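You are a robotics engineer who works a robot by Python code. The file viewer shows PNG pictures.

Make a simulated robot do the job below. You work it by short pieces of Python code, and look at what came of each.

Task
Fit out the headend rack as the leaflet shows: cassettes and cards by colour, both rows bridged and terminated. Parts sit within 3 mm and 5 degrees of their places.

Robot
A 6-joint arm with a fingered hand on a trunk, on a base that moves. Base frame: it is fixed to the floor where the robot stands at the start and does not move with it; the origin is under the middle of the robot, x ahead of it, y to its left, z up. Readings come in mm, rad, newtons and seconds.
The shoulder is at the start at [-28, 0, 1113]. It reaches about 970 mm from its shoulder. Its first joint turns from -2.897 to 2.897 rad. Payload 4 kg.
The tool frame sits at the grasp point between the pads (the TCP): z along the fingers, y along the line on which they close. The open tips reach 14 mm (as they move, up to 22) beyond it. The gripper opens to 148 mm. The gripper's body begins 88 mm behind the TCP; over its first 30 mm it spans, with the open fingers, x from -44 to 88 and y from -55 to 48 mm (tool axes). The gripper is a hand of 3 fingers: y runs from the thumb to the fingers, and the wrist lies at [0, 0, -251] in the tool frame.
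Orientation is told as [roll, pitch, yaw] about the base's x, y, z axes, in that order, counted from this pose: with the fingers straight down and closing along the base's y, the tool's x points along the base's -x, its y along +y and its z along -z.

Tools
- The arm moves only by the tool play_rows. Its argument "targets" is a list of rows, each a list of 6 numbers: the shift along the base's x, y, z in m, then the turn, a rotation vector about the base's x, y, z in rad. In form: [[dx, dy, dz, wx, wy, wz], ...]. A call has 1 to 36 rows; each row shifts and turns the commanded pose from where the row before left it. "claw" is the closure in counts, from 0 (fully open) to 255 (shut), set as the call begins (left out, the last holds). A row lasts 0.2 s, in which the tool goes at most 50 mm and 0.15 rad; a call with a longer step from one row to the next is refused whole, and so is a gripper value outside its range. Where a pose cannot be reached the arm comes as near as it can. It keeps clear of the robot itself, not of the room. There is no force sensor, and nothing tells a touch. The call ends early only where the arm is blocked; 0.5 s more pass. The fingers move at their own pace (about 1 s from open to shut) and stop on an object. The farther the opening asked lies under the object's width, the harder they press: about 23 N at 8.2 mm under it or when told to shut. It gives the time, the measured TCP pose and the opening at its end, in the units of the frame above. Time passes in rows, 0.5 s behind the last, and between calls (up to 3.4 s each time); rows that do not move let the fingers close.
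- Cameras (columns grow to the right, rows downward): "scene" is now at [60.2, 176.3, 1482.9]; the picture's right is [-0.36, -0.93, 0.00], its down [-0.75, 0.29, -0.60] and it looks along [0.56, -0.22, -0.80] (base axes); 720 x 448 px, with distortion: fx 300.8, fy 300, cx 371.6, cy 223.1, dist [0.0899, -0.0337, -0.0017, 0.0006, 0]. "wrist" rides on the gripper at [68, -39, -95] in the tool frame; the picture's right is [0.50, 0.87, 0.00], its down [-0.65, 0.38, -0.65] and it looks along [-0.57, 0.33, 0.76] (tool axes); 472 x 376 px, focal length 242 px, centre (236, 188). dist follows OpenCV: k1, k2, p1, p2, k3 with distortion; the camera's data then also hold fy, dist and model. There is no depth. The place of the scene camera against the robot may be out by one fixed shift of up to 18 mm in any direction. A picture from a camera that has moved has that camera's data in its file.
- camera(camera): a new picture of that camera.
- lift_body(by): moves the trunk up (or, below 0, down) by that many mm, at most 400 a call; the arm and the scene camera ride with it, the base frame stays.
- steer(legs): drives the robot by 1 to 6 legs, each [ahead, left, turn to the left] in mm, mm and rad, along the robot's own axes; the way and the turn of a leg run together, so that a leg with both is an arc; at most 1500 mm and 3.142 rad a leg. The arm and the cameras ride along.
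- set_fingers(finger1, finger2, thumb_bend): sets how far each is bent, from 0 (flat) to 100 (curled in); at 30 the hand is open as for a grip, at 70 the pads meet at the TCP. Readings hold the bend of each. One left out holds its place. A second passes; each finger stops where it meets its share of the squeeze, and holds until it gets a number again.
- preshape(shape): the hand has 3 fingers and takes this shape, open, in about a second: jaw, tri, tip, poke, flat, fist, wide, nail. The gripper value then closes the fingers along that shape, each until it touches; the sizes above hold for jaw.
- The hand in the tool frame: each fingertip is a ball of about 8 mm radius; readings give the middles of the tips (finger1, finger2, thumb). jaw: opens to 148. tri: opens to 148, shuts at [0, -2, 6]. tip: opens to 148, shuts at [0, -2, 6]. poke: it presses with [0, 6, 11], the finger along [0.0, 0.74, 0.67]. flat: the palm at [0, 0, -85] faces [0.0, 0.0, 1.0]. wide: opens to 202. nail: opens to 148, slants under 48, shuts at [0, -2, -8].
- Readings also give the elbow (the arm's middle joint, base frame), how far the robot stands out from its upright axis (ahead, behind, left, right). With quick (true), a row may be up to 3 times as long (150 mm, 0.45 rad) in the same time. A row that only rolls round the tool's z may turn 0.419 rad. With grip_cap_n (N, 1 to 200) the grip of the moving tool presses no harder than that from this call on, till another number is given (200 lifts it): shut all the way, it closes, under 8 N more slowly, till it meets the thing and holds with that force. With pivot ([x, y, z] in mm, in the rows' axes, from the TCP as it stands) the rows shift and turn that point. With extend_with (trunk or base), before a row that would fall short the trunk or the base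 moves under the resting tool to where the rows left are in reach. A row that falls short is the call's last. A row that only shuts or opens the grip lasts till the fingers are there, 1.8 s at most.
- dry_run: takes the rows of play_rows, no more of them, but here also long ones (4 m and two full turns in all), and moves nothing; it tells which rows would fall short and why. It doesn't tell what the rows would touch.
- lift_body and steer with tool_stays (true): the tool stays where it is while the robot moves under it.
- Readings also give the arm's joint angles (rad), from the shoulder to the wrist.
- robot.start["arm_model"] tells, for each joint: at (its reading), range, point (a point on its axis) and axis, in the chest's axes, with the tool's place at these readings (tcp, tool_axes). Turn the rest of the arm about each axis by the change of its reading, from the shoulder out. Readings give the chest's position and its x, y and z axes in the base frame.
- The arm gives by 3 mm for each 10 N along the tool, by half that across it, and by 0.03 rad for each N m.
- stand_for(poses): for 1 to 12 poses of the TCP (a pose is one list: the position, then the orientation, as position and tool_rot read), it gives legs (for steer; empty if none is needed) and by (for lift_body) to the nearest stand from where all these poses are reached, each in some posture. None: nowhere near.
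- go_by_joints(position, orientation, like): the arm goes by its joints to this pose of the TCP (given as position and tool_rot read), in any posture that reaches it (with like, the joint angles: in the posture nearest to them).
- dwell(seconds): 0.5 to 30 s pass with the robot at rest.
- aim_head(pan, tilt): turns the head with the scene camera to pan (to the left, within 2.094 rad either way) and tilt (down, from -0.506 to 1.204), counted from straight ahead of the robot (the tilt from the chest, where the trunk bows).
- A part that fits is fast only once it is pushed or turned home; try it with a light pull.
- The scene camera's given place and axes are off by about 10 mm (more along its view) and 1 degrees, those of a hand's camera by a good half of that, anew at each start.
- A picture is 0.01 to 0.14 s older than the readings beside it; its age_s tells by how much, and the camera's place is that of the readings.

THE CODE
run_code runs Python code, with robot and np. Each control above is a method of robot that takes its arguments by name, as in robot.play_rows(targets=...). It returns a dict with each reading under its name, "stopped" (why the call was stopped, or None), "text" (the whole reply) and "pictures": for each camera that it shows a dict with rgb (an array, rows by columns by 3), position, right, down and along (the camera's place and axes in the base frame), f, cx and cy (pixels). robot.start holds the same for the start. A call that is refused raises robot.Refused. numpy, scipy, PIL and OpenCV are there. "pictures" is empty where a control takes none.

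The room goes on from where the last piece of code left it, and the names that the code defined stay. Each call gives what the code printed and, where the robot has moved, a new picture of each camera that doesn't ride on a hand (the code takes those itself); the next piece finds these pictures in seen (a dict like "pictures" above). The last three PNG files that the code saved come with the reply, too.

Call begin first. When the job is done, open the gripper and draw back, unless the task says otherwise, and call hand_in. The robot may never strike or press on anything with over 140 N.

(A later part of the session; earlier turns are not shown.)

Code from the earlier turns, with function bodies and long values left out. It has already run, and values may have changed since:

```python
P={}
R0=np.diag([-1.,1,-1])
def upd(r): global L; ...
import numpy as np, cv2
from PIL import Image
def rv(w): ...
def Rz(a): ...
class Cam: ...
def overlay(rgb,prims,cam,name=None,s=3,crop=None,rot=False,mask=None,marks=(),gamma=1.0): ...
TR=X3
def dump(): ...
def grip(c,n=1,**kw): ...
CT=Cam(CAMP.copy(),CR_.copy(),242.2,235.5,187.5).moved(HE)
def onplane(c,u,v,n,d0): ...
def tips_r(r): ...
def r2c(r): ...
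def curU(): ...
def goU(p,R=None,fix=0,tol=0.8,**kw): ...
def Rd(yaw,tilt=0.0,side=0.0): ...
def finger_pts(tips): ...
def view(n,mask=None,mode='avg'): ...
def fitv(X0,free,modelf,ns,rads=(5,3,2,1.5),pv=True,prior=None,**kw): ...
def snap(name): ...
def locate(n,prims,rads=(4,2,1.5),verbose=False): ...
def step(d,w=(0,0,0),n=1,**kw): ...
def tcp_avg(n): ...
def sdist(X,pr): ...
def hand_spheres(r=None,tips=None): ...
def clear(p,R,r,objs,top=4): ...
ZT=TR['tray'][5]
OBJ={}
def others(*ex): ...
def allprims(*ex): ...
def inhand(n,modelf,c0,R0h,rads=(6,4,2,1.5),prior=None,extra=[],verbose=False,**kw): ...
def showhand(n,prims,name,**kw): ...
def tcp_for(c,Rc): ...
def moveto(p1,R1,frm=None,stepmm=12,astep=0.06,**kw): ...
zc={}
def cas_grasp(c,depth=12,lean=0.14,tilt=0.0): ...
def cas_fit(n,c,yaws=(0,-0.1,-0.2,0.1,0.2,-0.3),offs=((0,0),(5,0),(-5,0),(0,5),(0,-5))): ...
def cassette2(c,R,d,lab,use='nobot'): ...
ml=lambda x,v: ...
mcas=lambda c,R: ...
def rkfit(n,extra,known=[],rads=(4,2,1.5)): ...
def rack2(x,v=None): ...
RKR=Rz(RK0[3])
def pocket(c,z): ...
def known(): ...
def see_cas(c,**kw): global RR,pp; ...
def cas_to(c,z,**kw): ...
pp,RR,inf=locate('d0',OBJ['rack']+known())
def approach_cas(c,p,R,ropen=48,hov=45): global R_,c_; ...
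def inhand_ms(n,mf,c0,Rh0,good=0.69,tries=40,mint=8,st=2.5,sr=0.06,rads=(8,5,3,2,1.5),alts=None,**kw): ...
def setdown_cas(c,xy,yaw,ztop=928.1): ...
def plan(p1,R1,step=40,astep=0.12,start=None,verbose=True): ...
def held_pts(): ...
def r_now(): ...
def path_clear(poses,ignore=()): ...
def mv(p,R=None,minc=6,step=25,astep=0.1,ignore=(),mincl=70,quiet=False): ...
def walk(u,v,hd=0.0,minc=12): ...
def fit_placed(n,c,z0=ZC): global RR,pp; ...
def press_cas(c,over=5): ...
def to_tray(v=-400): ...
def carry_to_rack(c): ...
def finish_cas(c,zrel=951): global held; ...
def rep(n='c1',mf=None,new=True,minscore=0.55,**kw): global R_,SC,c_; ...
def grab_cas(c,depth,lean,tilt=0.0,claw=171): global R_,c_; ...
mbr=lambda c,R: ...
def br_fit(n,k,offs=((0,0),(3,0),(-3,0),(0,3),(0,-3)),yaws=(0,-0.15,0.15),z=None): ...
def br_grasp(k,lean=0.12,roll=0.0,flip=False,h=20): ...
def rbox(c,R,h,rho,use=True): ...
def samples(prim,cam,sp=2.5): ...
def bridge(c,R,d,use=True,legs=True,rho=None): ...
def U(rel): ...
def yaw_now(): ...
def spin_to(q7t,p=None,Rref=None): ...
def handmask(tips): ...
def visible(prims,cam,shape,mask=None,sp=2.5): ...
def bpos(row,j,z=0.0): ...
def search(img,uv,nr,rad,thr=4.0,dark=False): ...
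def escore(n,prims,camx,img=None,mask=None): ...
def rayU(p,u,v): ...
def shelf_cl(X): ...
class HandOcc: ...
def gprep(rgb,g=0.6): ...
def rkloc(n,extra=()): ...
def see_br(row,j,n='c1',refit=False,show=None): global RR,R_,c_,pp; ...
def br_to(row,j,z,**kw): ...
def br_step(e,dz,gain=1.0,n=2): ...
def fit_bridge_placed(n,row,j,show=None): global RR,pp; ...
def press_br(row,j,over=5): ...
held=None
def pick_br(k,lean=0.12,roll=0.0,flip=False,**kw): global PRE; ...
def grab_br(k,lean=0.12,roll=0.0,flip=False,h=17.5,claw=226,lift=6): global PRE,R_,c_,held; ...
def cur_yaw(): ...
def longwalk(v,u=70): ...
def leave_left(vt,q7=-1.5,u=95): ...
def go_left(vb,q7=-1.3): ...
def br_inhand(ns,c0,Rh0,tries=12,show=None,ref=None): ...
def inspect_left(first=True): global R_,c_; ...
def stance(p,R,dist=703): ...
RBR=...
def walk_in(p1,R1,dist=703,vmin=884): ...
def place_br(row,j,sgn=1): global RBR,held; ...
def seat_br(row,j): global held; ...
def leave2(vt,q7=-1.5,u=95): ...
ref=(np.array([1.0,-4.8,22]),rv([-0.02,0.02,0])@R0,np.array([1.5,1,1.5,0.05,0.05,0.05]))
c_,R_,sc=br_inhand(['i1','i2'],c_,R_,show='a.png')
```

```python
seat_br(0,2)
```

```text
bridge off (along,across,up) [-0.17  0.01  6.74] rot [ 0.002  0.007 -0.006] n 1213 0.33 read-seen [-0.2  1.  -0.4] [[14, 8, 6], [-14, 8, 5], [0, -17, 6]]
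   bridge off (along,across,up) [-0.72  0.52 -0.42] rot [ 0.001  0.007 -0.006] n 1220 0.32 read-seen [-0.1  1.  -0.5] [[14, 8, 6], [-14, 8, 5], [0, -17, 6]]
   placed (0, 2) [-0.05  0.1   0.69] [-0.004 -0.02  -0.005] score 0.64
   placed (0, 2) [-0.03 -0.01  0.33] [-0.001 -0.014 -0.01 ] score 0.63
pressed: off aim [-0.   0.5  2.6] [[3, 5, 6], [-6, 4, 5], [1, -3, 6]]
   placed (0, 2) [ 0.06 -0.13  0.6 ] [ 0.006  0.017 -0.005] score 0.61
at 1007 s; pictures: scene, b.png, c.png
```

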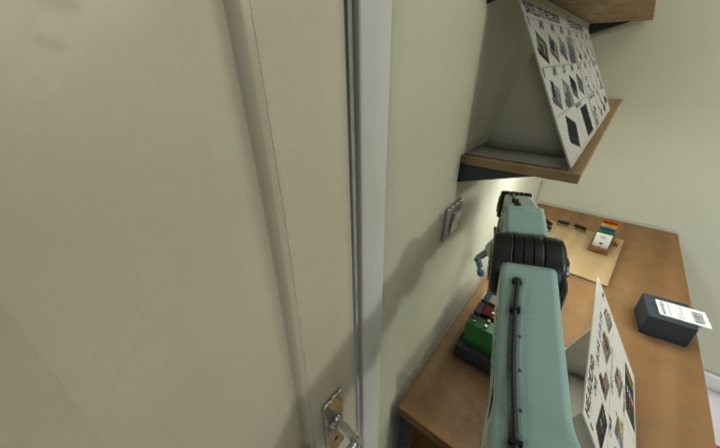

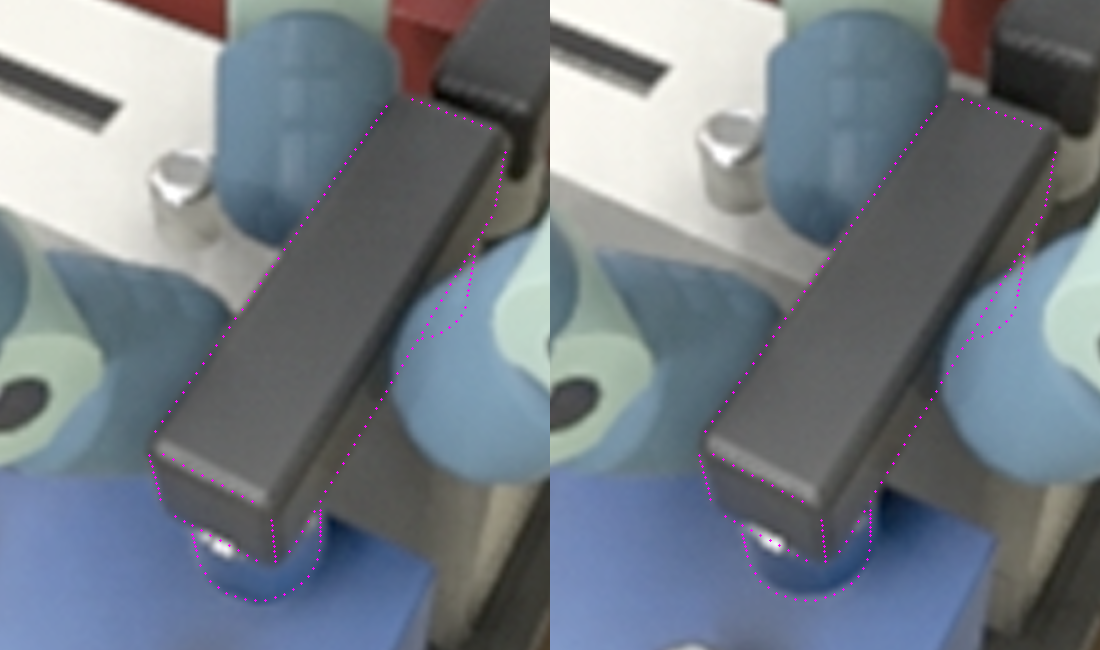

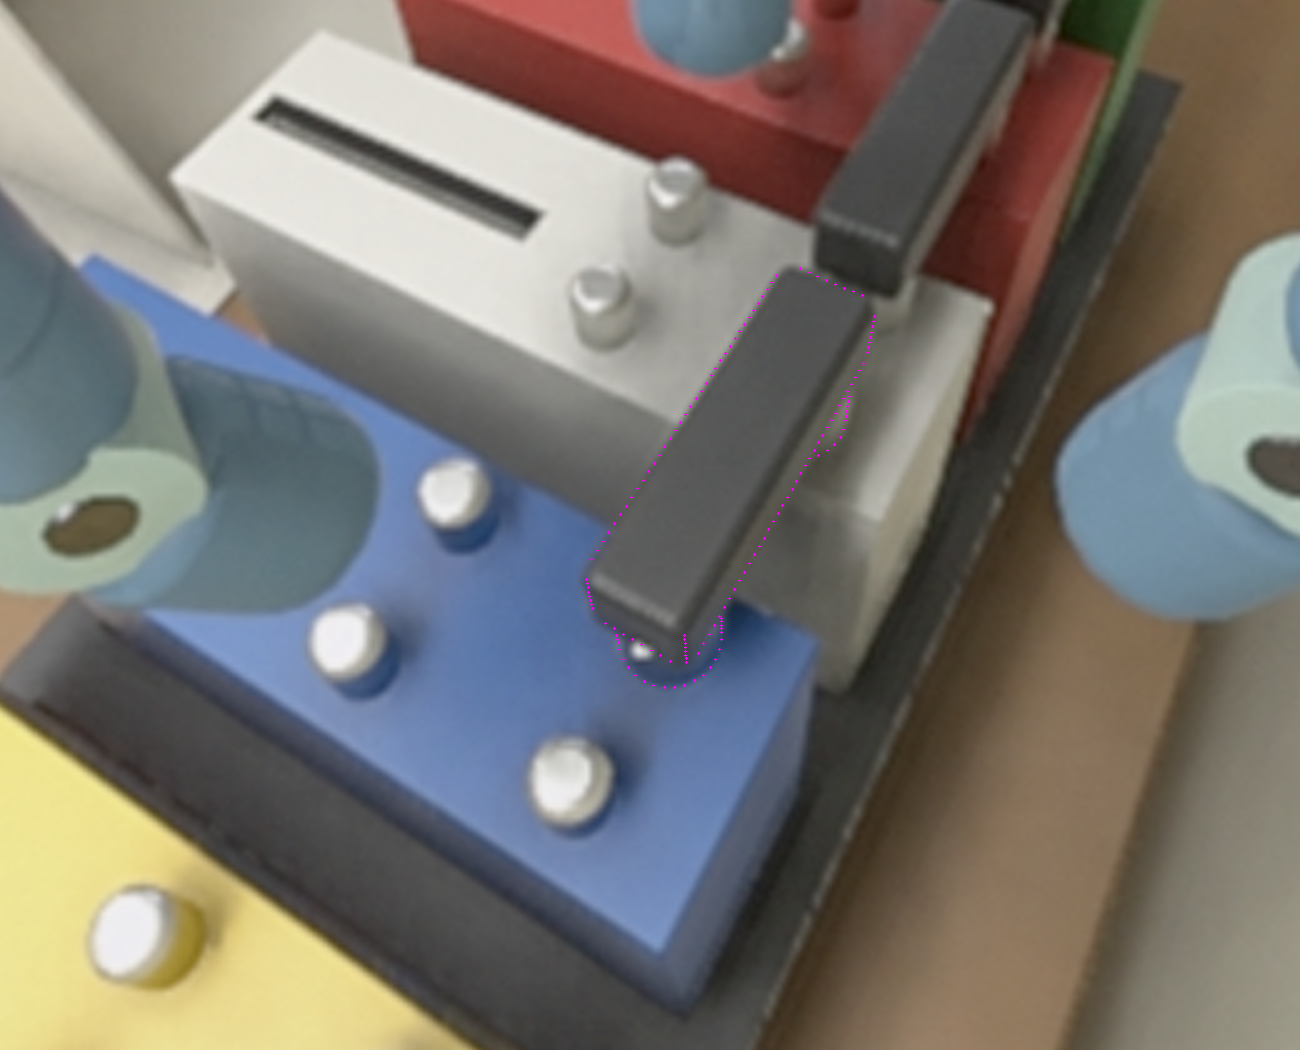

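```python
leave2(-600,q7=1.5)
for k in ('br3','br4','br5','br6','br7'):
    for flip,lean in ((False,0.0),(False,0.12),(True,-0.05),(True,-0.12),(True,-0.2)):
        p,R,Rc=br_grasp(k,lean,0,flip,17.5); w=p-R[:,2]*251; print(k,flip,lean,[c for c in clear(p,R,30,others(k,'tray','bench'),2)],np.round(w))
print(OBJ['wall'],OBJ['bench'])
```

```text
walk (683, np.float64(1159.9401171686118), 0.0) clear (19.8, 'wall', 'th1', np.int64(0)) base now [ 676.1 1154.9    0. ] 0.003
walk (70, np.float64(1154.4465904444517), 0.0) clear (166.1, 'leaflet', 'f10', np.int64(0)) base now [  70.7 1160.5    0. ] -0.011
walk (55, np.float64(280.26466124016474), 0.0) clear (200.0, 'leaflet', 'f10', np.int64(11)) base now [ 61.8 304.9   0. ] -0.003
walk (70, -600, 0.0) clear (209.9, 'leaflet', 'f10', np.int64(0)) base now [  66.9 -597.6    0. ] -0.009
walk (95, -600, 0.0) clear (272.4, 'card_red', 'f10', np.int64(23)) base now [  94.9 -600.8    0. ] -0.004
br3 False 0.0 [(4.2, 'br4', 'f20'), (15.1, 'card_red', 'cam')] [ 734. -634. 1103.]
br3 False 0.12 [(5.6, 'card_red', 'cam'), (6.7, 'br4', 'f20')] [ 705. -623. 1101.]
br3 True -0.05 [(13.1, 'stand', 'f20'), (18.2, 'card_red', 'f21')] [ 718. -639. 1102.]
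br3 True -0.12 [(10.7, 'stand', 'f21'), (16.0, 'card_red', 'f22')] [ 702. -632. 1101.]
br3 True -0.2 [(7.8, 'stand', 'f21'), (11.9, 'card_red', 'f22')] [ 683. -625. 1098.]
br4 False 0.0 [(12.8, 'br3', 'f10'), (12.8, 'br5', 'f20')] [ 803. -639. 1103.]
br4 False 0.12 [(11.5, 'br3', 'f10'), (16.7, 'br5', 'f20')] [ 773. -641. 1101.]
br4 True -0.05 [(15.3, 'br3', 'f20'), (35.6, 'br5', 'th0')] [ 791. -650. 1102.]
br4 True -0.12 [(14.2, 'br3', 'f20'), (36.8, 'br5', 'th0')] [ 773. -651. 1101.]
br4 True -0.2 [(13.1, 'br3', 'f20'), (38.0, 'br5', 'th0')] [ 753. -652. 1098.]
br5 False 0.0 [(0.8, 'br6', 'f10'), (5.3, 'br4', 'th0')] [ 865. -598. 1103.]
br5 False 0.12 [(-2.4, 'br6', 'f10'), (5.8, 'br4', 'th0')] [ 845. -575. 1101.]
br5 True -0.05 [(-0.3, 'wall', 'cam'), (9.5, 'br6', 'th0')] [ 850. -595. 1102.]
br5 True -0.12 [(4.9, 'wall', 'cam'), (8.6, 'br6', 'th0')] [ 838. -582. 1101.]
br5 True -0.2 [(7.5, 'br6', 'th0'), (11.1, 'wall', 'cam')] [ 824. -566. 1098.]
br6 False 0.0 [(-4.9, 'br5', 'th0'), (28.3, 'wall', 'f21')] [ 863. -540. 1103.]
br6 False 0.12 [(-4.4, 'br5', 'th0'), (33.8, 'wall', 'f21')] [ 834. -529. 1101.]
br6 True -0.05 [(-3.3, 'wall', 'cam'), (15.4, 'br5', 'f10')] [ 848. -545. 1102.]
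br6 True -0.12 [(4.1, 'wall', 'cam'), (15.3, 'br5', 'f10')] [ 831. -538. 1101.]
br6 True -0.2 [(12.7, 'wall', 'cam'), (15.3, 'br5', 'f10')] [ 812. -531. 1098.]
br7 False 0.0 [(13.7, 'wall', 'th1'), (39.2, 'tm1', 'f20')] [ 877. -295. 1103.]
br7 False 0.12 [(13.8, 'wall', 'th1'), (40.6, 'tm1', 'f20')] [ 877. -325. 1101.]
br7 True -0.05 [(13.7, 'wall', 'palm'), (42.5, 'tm1', 'th1')] [ 886. -308. 1102.]
br7 True -0.12 [(13.9, 'wall', 'palm'), (43.5, 'tm1', 'th1')] [ 886. -326. 1101.]
br7 True -0.2 [(14.2, 'wall', 'palm'), (44.5, 'tm1', 'th0')] [ 886. -346. 1098.]
[('box', array([1008.,    0., 1200.]), array([[1., 0., 0.],
       [0., 1., 0.],
       [0., 0., 1.]]), array([  50., 2000., 1200.]), False)] [('box', array([ 662., -150.,  810.]), array([[1., 0., 0.],
       [0., 1., 0.],
       [0., 0., 1.]]), array([296., 780.,  12.]), False)]
at 1042 s; pictures: scene
```

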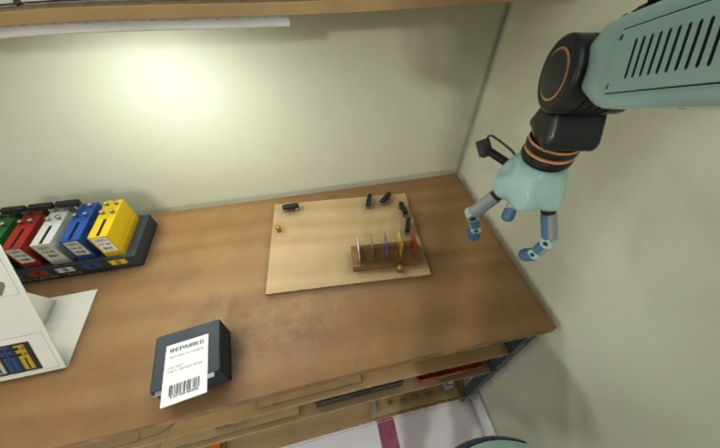

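```python
def grab_br(k,lean=0.12,roll=0.0,flip=False,h=17.5,claw=226,lift=6,r0=30,minc=4.5):
    global c_,R_,held,PRE
    grip(r2c(r0)); p,R,Rc=br_grasp(k,lean,roll,flip,h); cl=clear(p,R,r0,others(k),3); print(cl)
    if cl[0][0]<minc: raise RuntimeError('tight')
    mv(p+[0,0,35],R,minc=5); snap('e0'); br_fit('e0',k); p,R,Rc=br_grasp(k,lean,roll,flip,h)
    moveto(p+[0,0,15],R,tcp_avg('e0')); step([0,0,-15],n=3)
    c_,R_=R.T@(np.r_[TR[k][:2],zc.get(k,ZT)]-p),R.T@Rc; cw=c_.copy(); Rw=R_.copy()
    ref=(cw,Rw,np.array([1.5,1.5,0.7,0.02,0.02,0.03]))
    snap('c1'); c_,R_,sc=br_inhand(['c1'],c_,R_,tries=4,ref=ref); d=curU()[1]@(c_-cw)
    if np.linalg.norm(d)>4 or sc<0.42: raise RuntimeError('not where expected')
    if np.linalg.norm(d)>1.0: step(d); snap('c1'); c_,R_,sc=br_inhand(['c1'],cw,Rw,tries=4,ref=ref)
    PRE=(c_.copy(),R_.copy())
    grip(claw,5); step([0,0,lift],n=3); snap('c1')
    ref=(np.array([c_[0],-3.5,c_[2]-1]),rv([-0.06,lean,0])@R0,np.array([2,1.5,2,0.1,0.07,0.07]))
    c_,R_,sc=br_inhand(['c1'],ref[0],ref[1],tries=8,ref=ref,show='b.png'); held=(k,mbr)
    if c_[2]-PRE[0][2]>3 or sc<0.45: raise RuntimeError('slipped?')
    step([0,0,50],n=4); upd(robot.dwell(seconds=4)); snap('i0')
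    ref=(np.array([c_[0],-4,PRE[0][2]]),rv([-0.02,lean-0.03,0])@R0,np.array([2,1.5,2,0.1,0.07,0.07]))
    c_,R_,sc=br_inhand(['i0'],ref[0],ref[1],tries=8,show='a.png',ref=ref)
    if c_[2]-PRE[0][2]>3.5 or sc<0.45: raise RuntimeError('slipped?')
pick_br('br4',lean=-0.12,flip=True)
```

```text
[(5.9, 'tray', 'f20'), (12.1, 'bench', 'f20'), (14.2, 'br3', 'f20')]
mv [ 803. -649.  887.] q [0.07 1.14 0.   0.82 0.03 0.99 1.42] shelf 163 clear (17.8, 'br4', 'f20', np.int64(6))
br4 [ 802.202 -645.246    0.062] was [ 803.619 -644.207    0.065] score 0.76
  inhand [-0.81 -5.5  22.85] [-0.005 -0.131  0.007] score 0.66 [[26, 15, 6], [-25, 15, 6], [0, -30, 6]]
  inhand [-2.88 -4.7  23.01] [-0.004 -0.142  0.009] score 0.67 [[26, 15, 6], [-25, 15, 6], [0, -30, 6]]
  inhand [-2.16 -4.74 21.41] [-0.09  -0.079 -0.017] score 0.65 [[9, 6, 3], [-7, 6, 3], [0, -19, 6]]
  inhand [-1.91 -4.48 21.71] [-0.116 -0.066 -0.023] score 0.72 [[8, 6, 3], [-8, 6, 3], [0, -19, 6]]
at 1060 s; pictures: scene, b.png, a.png
```

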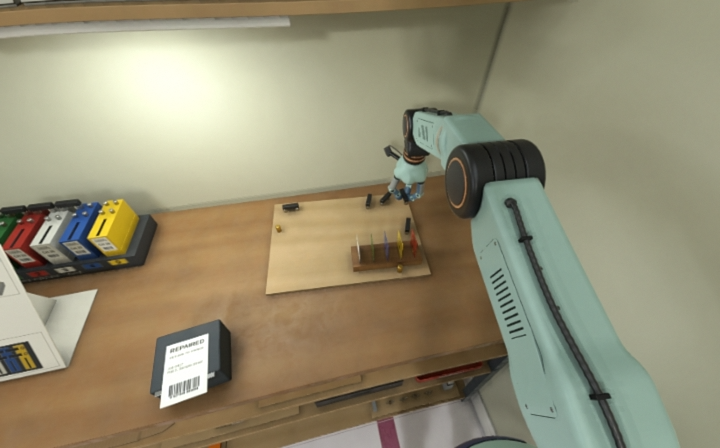

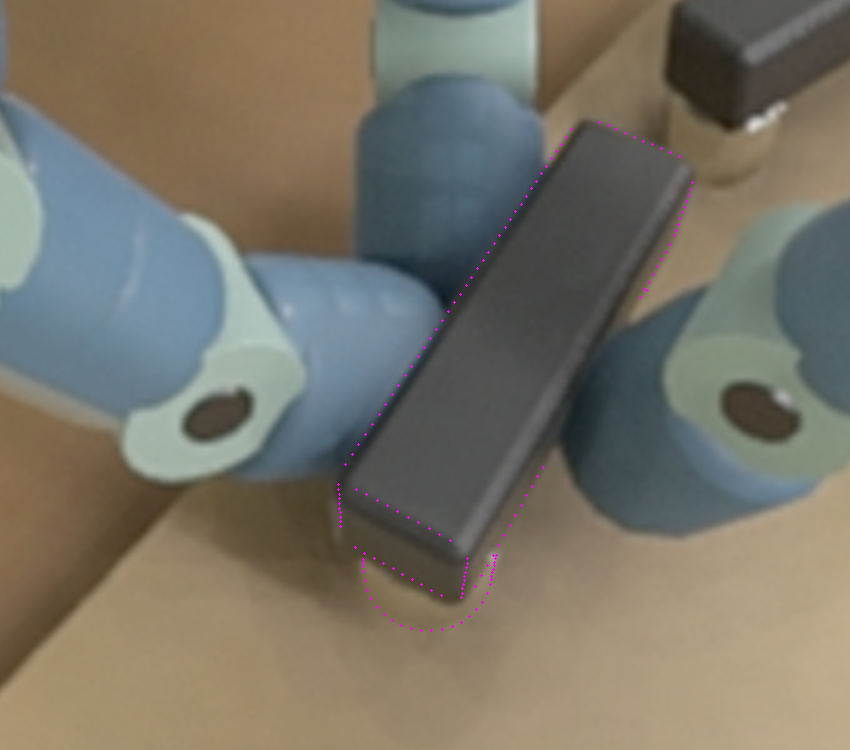

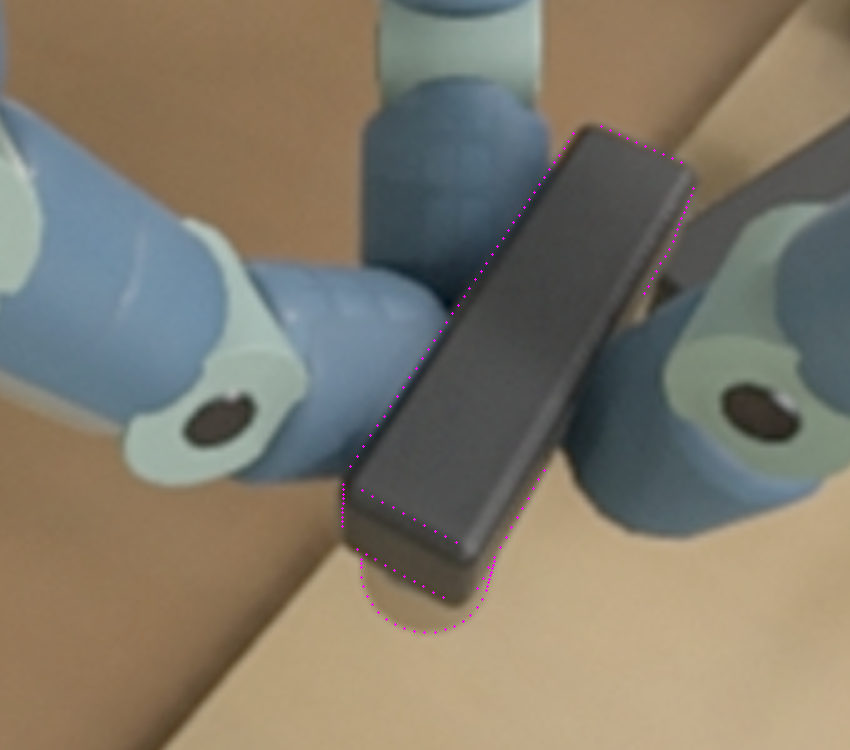

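```python
go_left(1110,q7=1.8)
inspect_left()
c_,R_,sc=br_inhand(['i1','i2'],c_,R_,show='a.png')
p1,R1=tcp_for(bpos(0,3,0),RKR@Rz(np.pi/2)); print(stance(p1,R1,703),stance(p1,R1,712))
```

```text
walk (55, np.float64(254.5901246849749), 0.0) clear (211.5, 'leaflet', 'held', np.int64(23)) base now [ 49.5 251.8   0. ] 0.001
walk (70, 1110, 0.0) clear (201.2, 'leaflet', 'held', np.int64(11)) base now [  75.3 1124.3    0. ] -0.01
walk (600, 1110, 0.0) clear (149.6, 'leaflet', 'held', np.int64(23)) base now [ 592.1 1114.5    0. ] -0.001
walk (683, 1110, 0.0) clear (135.8, 'leaflet', 'held', np.int64(18)) base now [ 681.9 1111.4    0. ] 0.002
  inhand [-2.74 -4.41 24.69] [-0.04  -0.131 -0.005] score 0.76 [[12, 9, 6], [-11, 8, 6], [0, -20, 7]]
  inhand [-2.62 -4.34 24.54] [-0.049 -0.132 -0.008] score 0.76 [[12, 9, 6], [-11, 8, 6], [0, -20, 7]]
  inhand [-1.95 -4.55 23.98] [-0.047 -0.112 -0.012] score 0.72 [[12, 9, 6], [-11, 8, 6], [0, -20, 7]]
  inhand [-2.71 -4.38 24.64] [-0.044 -0.134 -0.006] score 0.76 [[12, 9, 6], [-11, 8, 6], [0, -20, 7]]
(np.float64(881.2461719978028), array([ 864.746,  204.819, 1214.276])) (np.float64(890.5949979154746), array([ 864.746,  204.819, 1214.276]))
at 1098 s; pictures: scene, a.png
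```

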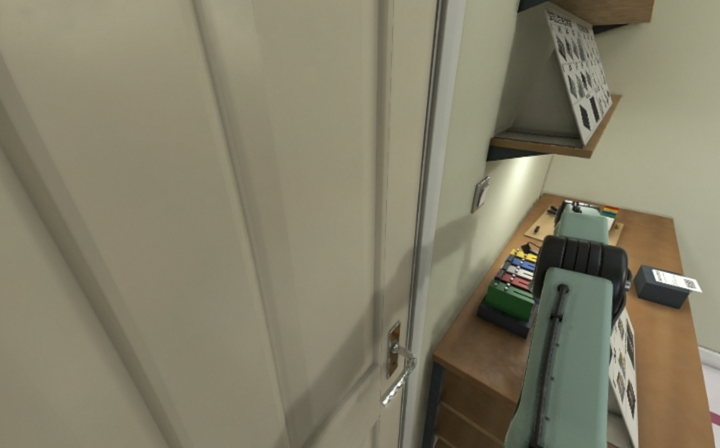

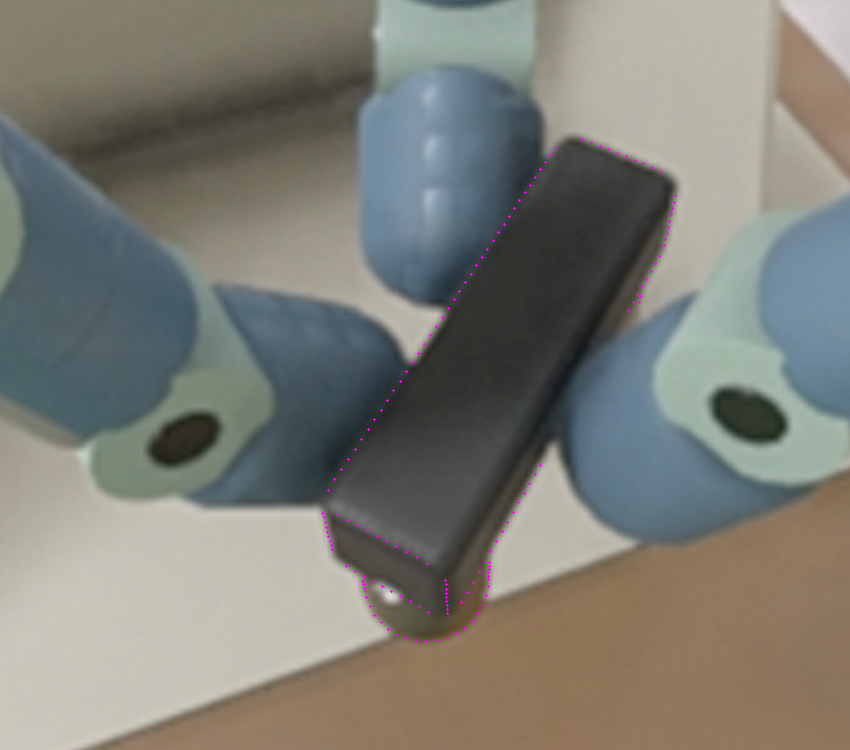

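```python
place_br(0,3,1)
```

```text
stance 884
walk (683, np.float64(1182.6596263648883), 0.0) clear (30.9, 'green', 'held', np.int64(0)) base now [ 684.3 1180.8    0. ] -0.001
mv [ 862.  468. 1006.] q [1.33 1.12 0.   0.63 0.09 1.23 1.8 ] shelf 134 clear (34.6, 'wall', 'cam', np.int64(10))
walk (683, 884, 0.0) clear (14.9, 'br0', 'held', np.int64(19)) base now [684.4 879.2   0. ] -0.002
mv [ 876.  171. 1006.] q [1.31 1.12 0.   0.63 0.09 1.23 1.83] shelf 76 clear (16.3, 'br0', 'held', np.int64(1))
   bridge off (along,across,up) [-0.87 -1.23 41.37] rot [-0.     0.001 -0.003] n 1060 0.35 read-seen [-0.6  0.1 -1. ] [[12, 9, 6], [-11, 8, 6], [0, -20, 7]]
   bridge off (along,across,up) [-0.23 -0.61 18.84] rot [-0.001 -0.    -0.003] n 1149 0.31 read-seen [-0.2  1.2  0.2] [[12, 9, 6], [-11, 8, 6], [0, -20, 7]]
   bridge off (along,across,up) [-0.11  1.11 13.35] rot [-0.001 -0.    -0.003] n 1175 0.32 read-seen [-0.6  1.7 -0.2] [[12, 9, 6], [-11, 8, 6], [0, -20, 7]]
   bridge off (along,across,up) [-0.8   0.35 11.89] rot [-0.002  0.001 -0.003] n 1179 0.31 read-seen [-1.4  1.4  0.3] [[12, 9, 6], [-11, 8, 6], [0, -20, 7]]
at 1109 s; pictures: scene, a.png
```

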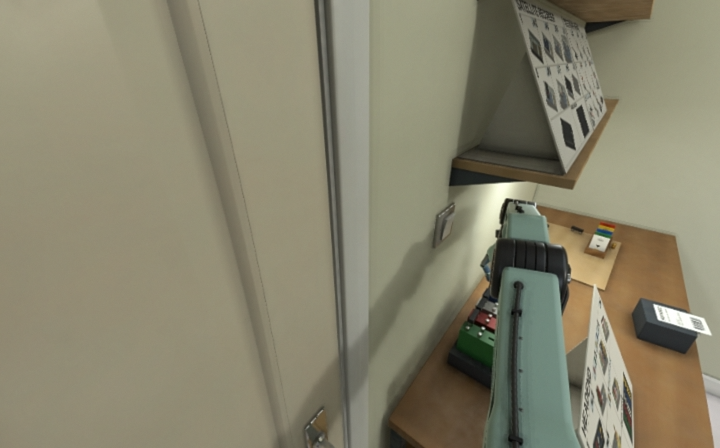

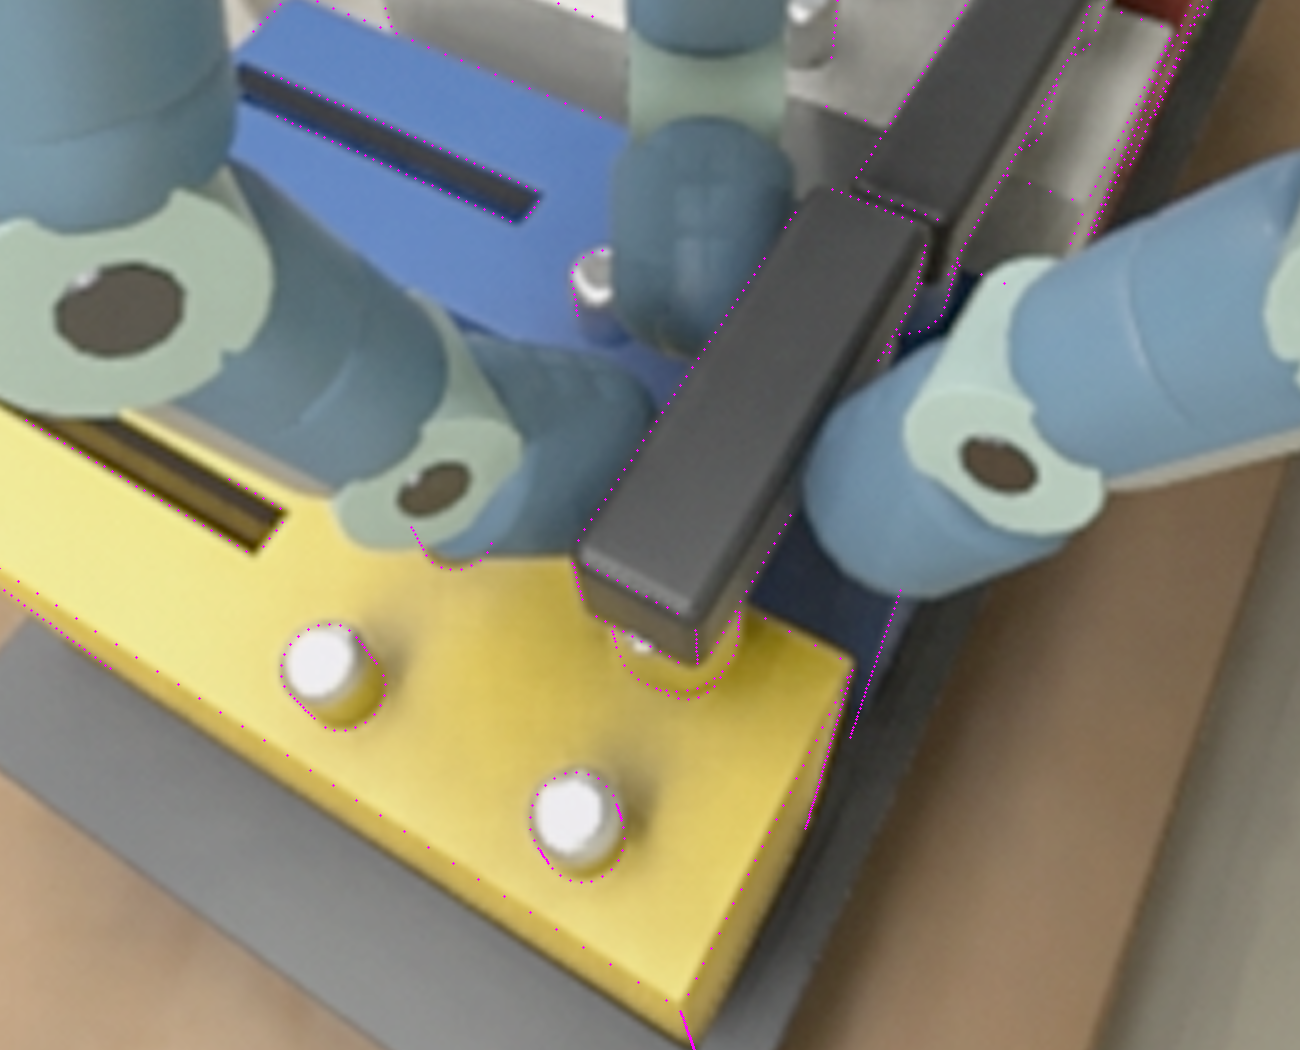

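```python
seat_br(0,3)
```

```text
bridge off (along,across,up) [ 0.15 -0.3   7.98] rot [-0.002  0.001 -0.002] n 1186 0.3 read-seen [-0.6  0.6  0.3] [[12, 9, 6], [-12, 8, 6], [0, -20, 7]]
   bridge off (along,across,up) [ 0.43 -0.03 -0.52] rot [-0.001  0.001 -0.003] n 1193 0.32 read-seen [ 0.5  0.6 -0.1] [[12, 10, 6], [-12, 8, 6], [0, -20, 7]]
   placed (0, 3) [ 0.04 -0.18  1.85] [ 0.012  0.026 -0.008] score 0.59
   placed (0, 3) [ 0.01 -0.28  2.56] [ 0.011 -0.002 -0.012] score 0.65
pressed: off aim [ 0.2 -0.6  2.6] [[6, 4, 6], [-5, 5, 5], [-1, -4, 6]]
   placed (0, 3) [ 0.03 -0.17  2.67] [ 0.008  0.067 -0.004] score 0.62
at 1121 s; pictures: scene, b.png, c.png
```

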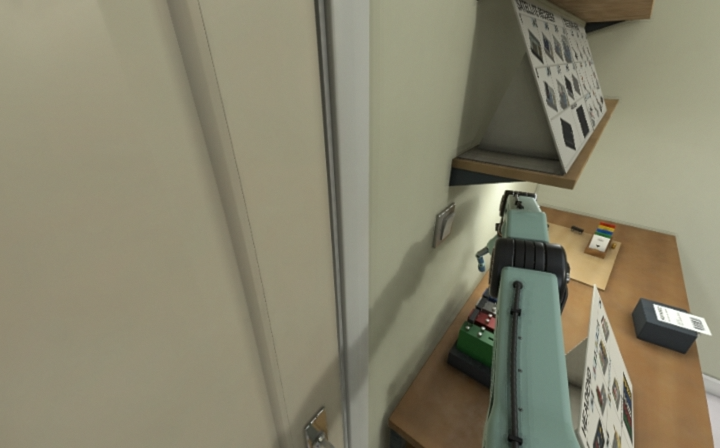

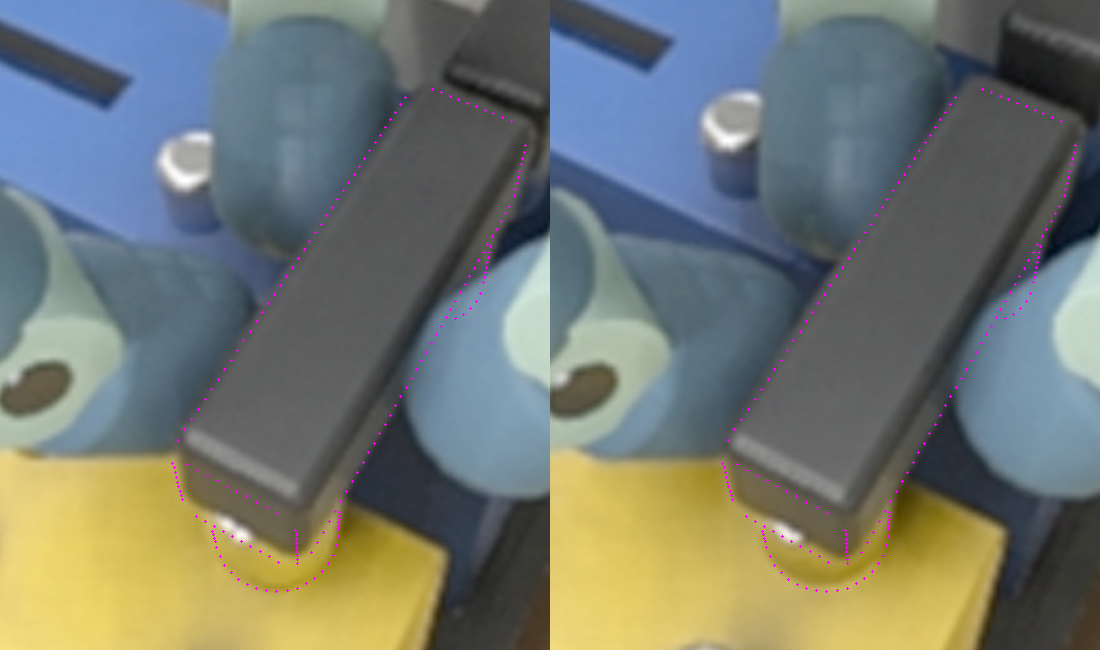

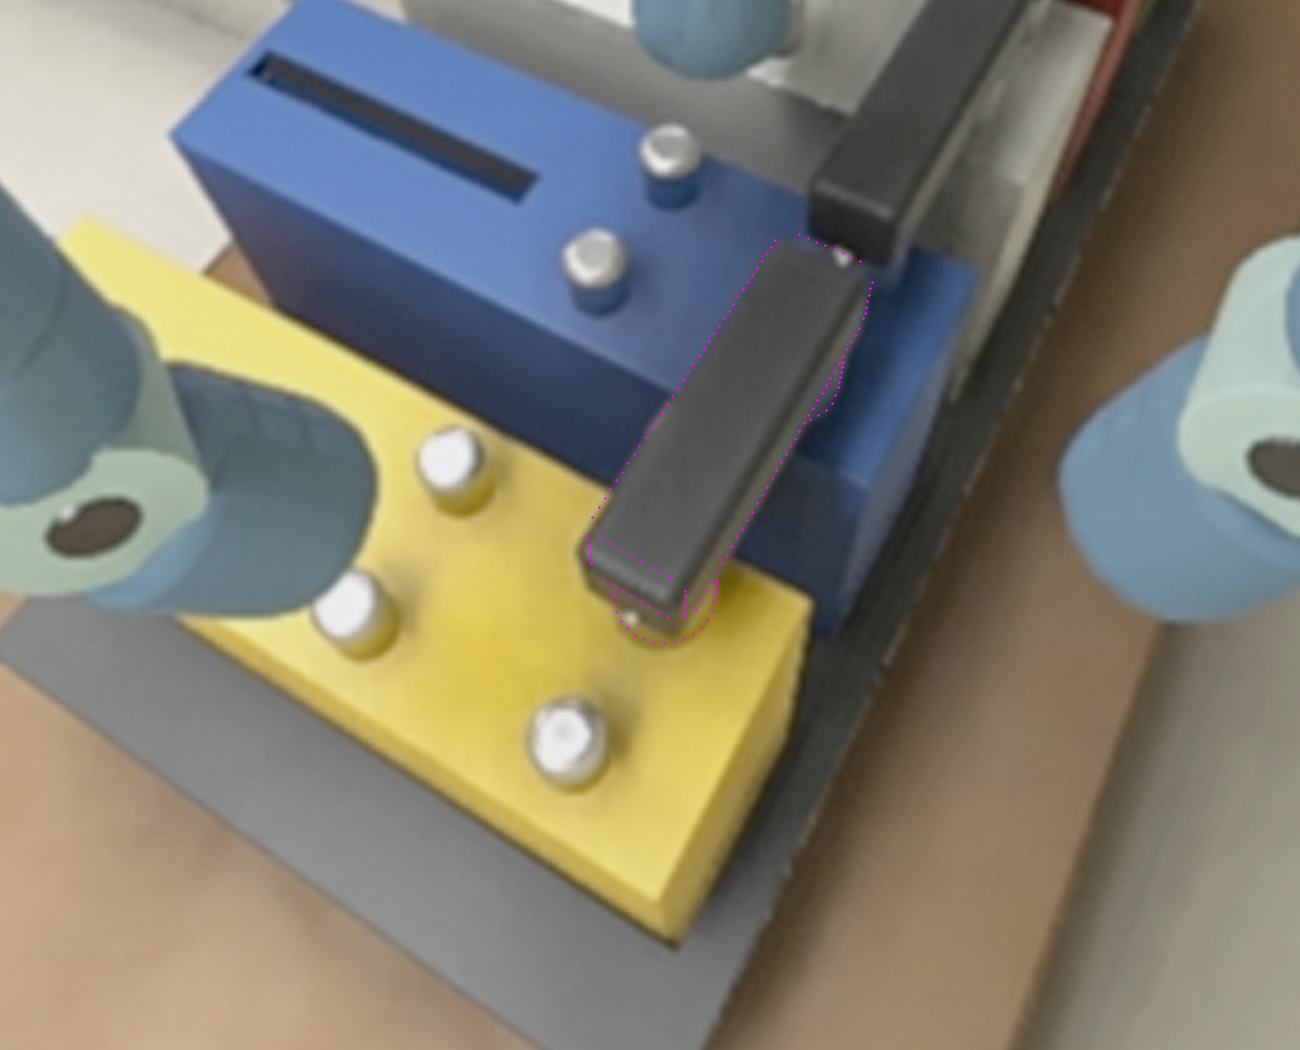

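```python
def try_heights(n,row,j,zs=(0,0.6,1.2,2,2.6,3.5),show=(0.6,2.6),crop=(170,100,300,240)):
    cm=Cam(pp+RR@CT.o,RR@CT.R,CT.f,CT.cx,CT.cy); ims=[]
    print([(z,round(escore(n,mbr(bpos(row,j,z),RBR),cm),2)) for z in zs])
    for z in show: ims.append(overlay(P[n]['rgb'],mbr(bpos(row,j,z),RBR),cm,None,s=6,crop=crop,rot=True,gamma=0.6))
    Image.fromarray(np.hstack(ims)).save('a.png')
try_heights('d0',0,3)
```

```text
[(0, 0.49), (0.6, 0.54), (1.2, 0.55), (2, 0.49), (2.6, 0.43), (3.5, 0.35)]
at 1121 s; pictures: a.png
```

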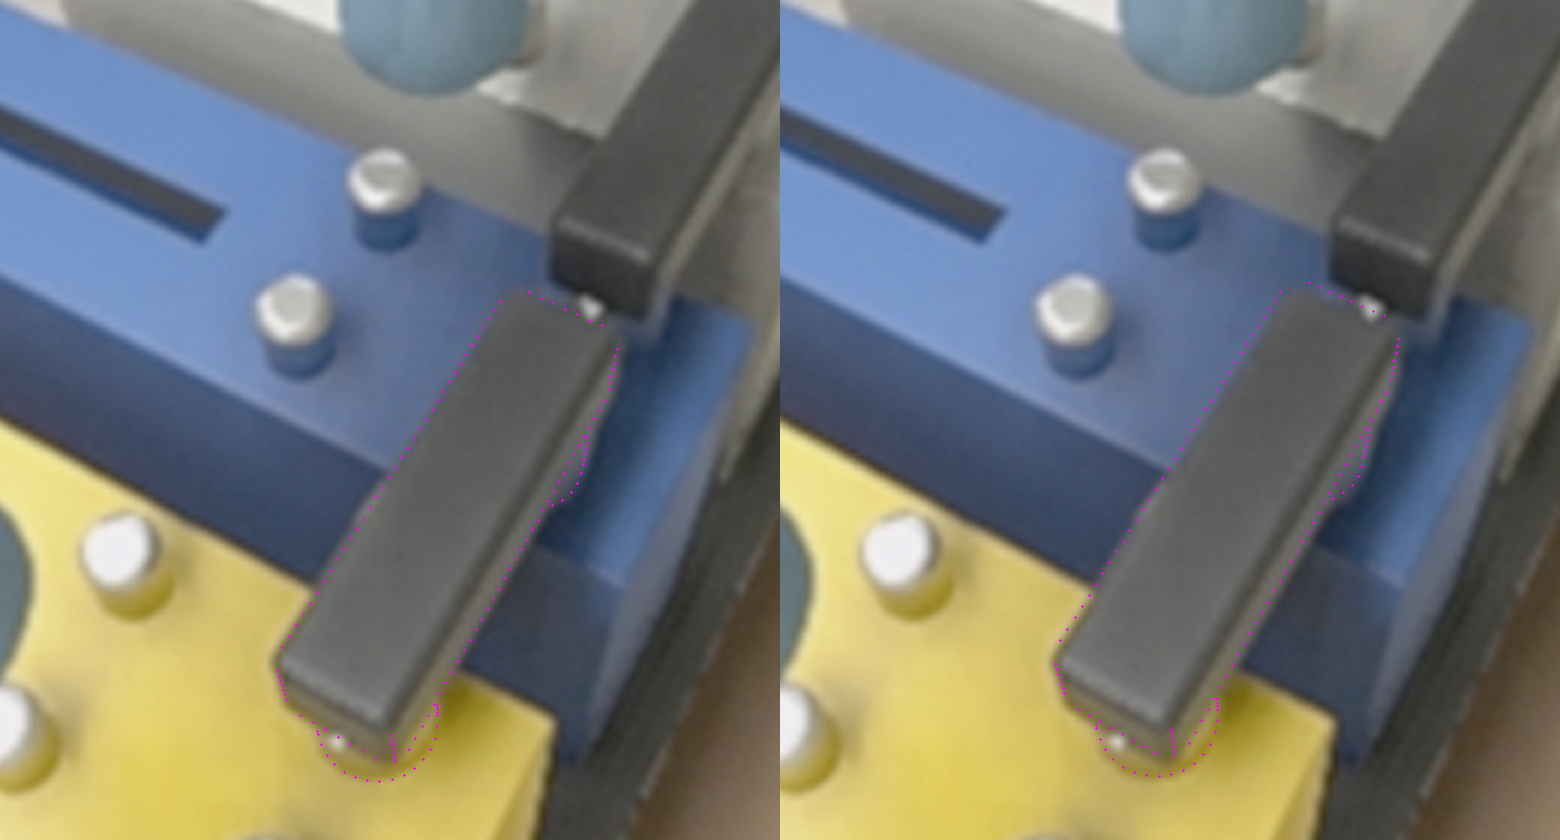

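```python
def clear_t(p,R,tips,objs,top=3):
    C,Rr,N=hand_spheres(tips=np.array(tips,float)); X=p+C@R.T; out=[]
    for nm,prims in objs.items():
        d=np.min([sdist(X,pr) for pr in prims if pr[0]!='rect'],0)-Rr; j=d.argmin(); out.append((round(float(d[j]),1),nm,N[j]))
    return sorted(out)[:top]
print(np.round(finger_pts(np.array([[12,9,6],[-12,8,6],[0,-19,6.]]))))
for sgn in (1,-1):
  for cz,roll in ((23.5,0),(25,0),(27,0),(25,-0.1),(25,0.1),(25,0.2)):
    Rh=rv([roll,0,0])@R0; ch=np.array([0,-4.3,6])-Rh@[0,0,cz-6]; Rc=RKR@Rz(sgn*np.pi/2); R=Rc@Rh.T; p=bpos(1,1,0.5)-R@ch
    print(sgn,cz,roll,clear_t(p,R,[[12,9,6],[-12,8,6],[0,-19,6]],others('br3','br5','br6','br7'),2),clear_t(p,R,tips_r(22),others('br3','br5','br6','br7'),2))
```

```text
[[[  12.    9.    6.]
  [  25.   14.  -12.]
  [  40.   23.  -39.]
  [  30.   18. -100.]]

 [[ -12.    8.    6.]
  [ -24.   14.  -12.]
  [ -40.   23.  -39.]
  [ -30.   18. -100.]]

 [[   0.  -19.    6.]
  [   0.  -32.  -12.]
  [   0.  -49.  -39.]
  [   0.  -35. -100.]]]
1 23.5 0 [(-5.2, 'br2', 'th0'), (3.8, 'red', 'f20')] [(-7.9, 'br2', 'th0'), (5.0, 'red', 'f20')]
1 25 0 [(-4.7, 'br2', 'th0'), (4.8, 'red', 'f20')] [(-6.6, 'br2', 'th0'), (6.0, 'red', 'f20')]
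1 27 0 [(-3.4, 'br2', 'th0'), (6.3, 'red', 'f20')] [(-5.6, 'br2', 'th0'), (7.4, 'red', 'f20')]
1 25 -0.1 [(-2.6, 'br2', 'th0'), (3.9, 'red', 'f20')] [(-4.8, 'br2', 'th0'), (5.0, 'red', 'f20')]
1 25 0.1 [(-6.3, 'br2', 'th0'), (5.6, 'red', 'f20')] [(-9.1, 'br2', 'th0'), (7.0, 'red', 'f20')]
1 25 0.2 [(-8.9, 'br2', 'th0'), (3.5, 'wall', 'palm')] [(-9.6, 'br2', 'th0'), (3.5, 'wall', 'palm')]
-1 23.5 0 [(-0.2, 'br2', 'f10'), (3.8, 'white', 'f20')] [(-2.6, 'br2', 'f10'), (0.0, 'br0', 'f20')]
-1 25 0 [(0.3, 'br2', 'f10'), (4.8, 'white', 'f20')] [(-2.2, 'br2', 'f10'), (0.9, 'br0', 'f20')]
-1 27 0 [(1.0, 'br2', 'f10'), (6.3, 'white', 'f20')] [(-1.3, 'br2', 'f10'), (2.1, 'br0', 'f20')]
-1 25 -0.1 [(-1.3, 'br2', 'f10'), (3.9, 'white', 'f20')] [(-3.6, 'br2', 'f20'), (-1.1, 'br0', 'f20')]
-1 25 0.1 [(1.8, 'br2', 'f10'), (5.7, 'white', 'f20')] [(-0.5, 'br2', 'f10'), (2.7, 'br0', 'f20')]
-1 25 0.2 [(2.9, 'br2', 'f10'), (6.5, 'white', 'f20')] [(0.7, 'br2', 'f10'), (4.5, 'br0', 'f20')]
at 1121 s; pictures: none, as the robot has not moved
```

```python
for z in (0.5,3,5):
  for lean in (-0.28,-0.1,0,0.1,0.15,0.25):
    Rh=rv([0,lean,0])@R0; ch=np.array([0,-4.3,6])-Rh@[0,0,19]; Rc=RKR@Rz(-np.pi/2); R=Rc@Rh.T; p=bpos(1,1,z)-R@ch
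    print(z,lean,clear_t(p,R,[[12,9,6],[-12,8,6],[0,-19,6]],others('br3','br5','br6','br7'),2),clear_t(p,R,tips_r(21),others('br3','br5','br6','br7'),1),np.round(p-R[:,2]*251))
leave2(-630,q7=1.5)
```

```text
0.5 -0.28 [(-1.6, 'br2', 'f20'), (-0.6, 'br0', 'f21')] [(-5.2, 'br0', 'f20')] [ 854.  216. 1208.]
0.5 -0.1 [(0.1, 'br2', 'f20'), (3.8, 'br0', 'f20')] [(-2.5, 'br2', 'f20')] [ 854.  261. 1216.]
0.5 0 [(0.3, 'br2', 'f10'), (4.8, 'white', 'f20')] [(-1.7, 'br2', 'f10')] [ 854.  287. 1218.]
0.5 0.1 [(-0.4, 'br2', 'f10'), (3.8, 'br1', 'f10')] [(-2.5, 'br2', 'f10')] [ 854.  312. 1216.]
0.5 0.15 [(-0.8, 'br2', 'f10'), (2.5, 'br1', 'f10')] [(-2.8, 'br2', 'f10')] [ 854.  325. 1215.]
0.5 0.25 [(-1.7, 'br2', 'f10'), (0.1, 'br1', 'f10')] [(-4.1, 'br1', 'f10')] [ 854.  350. 1210.]
3 -0.28 [(-0.6, 'br2', 'f20'), (1.0, 'br0', 'f20')] [(-3.5, 'br0', 'f20')] [ 854.  216. 1210.]
3 -0.1 [(1.1, 'br2', 'f20'), (5.5, 'br0', 'f20')] [(-1.7, 'br2', 'f20')] [ 854.  261. 1219.]
3 0 [(1.3, 'br2', 'f10'), (6.7, 'white', 'f20')] [(-0.6, 'br2', 'f10')] [ 854.  287. 1220.]
3 0.1 [(0.5, 'br2', 'f10'), (5.6, 'br1', 'f10')] [(-1.7, 'br2', 'f10')] [ 854.  312. 1219.]
3 0.15 [(0.2, 'br2', 'f10'), (4.3, 'br1', 'f10')] [(-2.0, 'br2', 'f10')] [ 854.  325. 1217.]
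3 0.25 [(-0.7, 'br2', 'f10'), (1.7, 'br1', 'f10')] [(-2.6, 'br1', 'f10')] [ 854.  350. 1212.]
5 -0.28 [(0.3, 'br2', 'f20'), (2.3, 'br0', 'f20')] [(-2.3, 'br0', 'f20')] [ 854.  216. 1212.]
5 -0.1 [(1.9, 'br2', 'f20'), (6.9, 'br0', 'f20')] [(-0.8, 'br2', 'f20')] [ 854.  261. 1221.]
5 0 [(1.8, 'br2', 'f10'), (8.3, 'white', 'f20')] [(0.0, 'br2', 'f20')] [ 854.  287. 1222.]
5 0.1 [(1.3, 'br2', 'f10'), (6.9, 'br1', 'f10')] [(-0.8, 'br2', 'f10')] [ 854.  312. 1221.]
5 0.15 [(0.9, 'br2', 'f10'), (5.7, 'br1', 'f10')] [(-1.4, 'br2', 'f10')] [ 854.  325. 1219.]
5 0.25 [(0.1, 'br2', 'f10'), (3.2, 'br1', 'f10')] [(-2.1, 'br2', 'f10')] [ 854.  350. 1214.]
walk (683, np.float64(1176.54577385243), 0.0) clear (23.0, 'wall', 'th1', np.int64(0)) base now [ 681.4 1175.3    0. ] 0.004
walk (70, np.float64(1175.614659472842), 0.0) clear (183.0, 'leaflet', 'f10', np.int64(0)) base now [  78.6 1177.5    0. ] 0.009
walk (55, np.float64(272.2920407218893), 0.0) clear (196.3, 'leaflet', 'f10', np.int64(11)) base now [ 55.  288.1   0. ] -0.008
walk (70, -630, 0.0) clear (219.8, 'leaflet', 'f10', np.int64(0)) base now [  74.6 -634.9    0. ] 0.013
walk (95, -630, 0.0) clear (277.6, 'card_red', 'th0', np.int64(23)) base now [  98.9 -626.3    0. ] -0.005
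at 1159 s; pictures: scene
```

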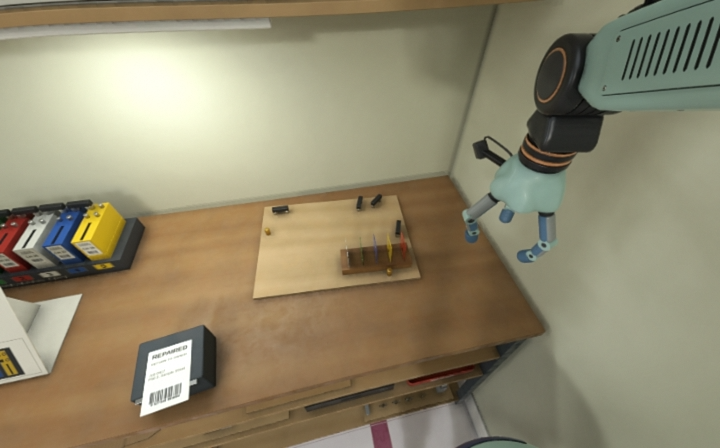

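```python
pick_br('br3',lean=0.02,flip=True)
```

```text
[(8.5, 'tray', 'f10'), (14.7, 'bench', 'f10'), (15.4, 'stand', 'f20')]
mv [ 730. -643.  887.] q [0.02 0.99 0.   1.14 0.01 0.96 1.9 ] shelf 168 clear (20.7, 'br3', 'f10', np.int64(6))
br3 [ 731.243 -639.441   -0.36 ] was [ 731.994 -638.765   -0.36 ] score 0.76
  inhand [ 1.06 -5.63 24.44] [-0.014  0.027 -0.002] score 0.64 [[26, 15, 6], [-26, 14, 6], [0, -30, 6]]
  inhand [-0.04 -4.42 23.74] [-0.008  0.019  0.003] score 0.63 [[26, 15, 6], [-26, 14, 6], [0, -30, 6]]
  inhand [ 0.83 -3.49 21.66] [-0.111  0.045 -0.035] score 0.67 [[8, 7, 2], [-7, 7, 3], [1, -18, 6]]
  inhand [-0.63 -2.72 24.3 ] [-0.032 -0.013  0.017] score 0.74 [[14, 10, 6], [-13, 8, 5], [0, -16, 7]]
at 1176 s; pictures: scene, b.png, a.png
```

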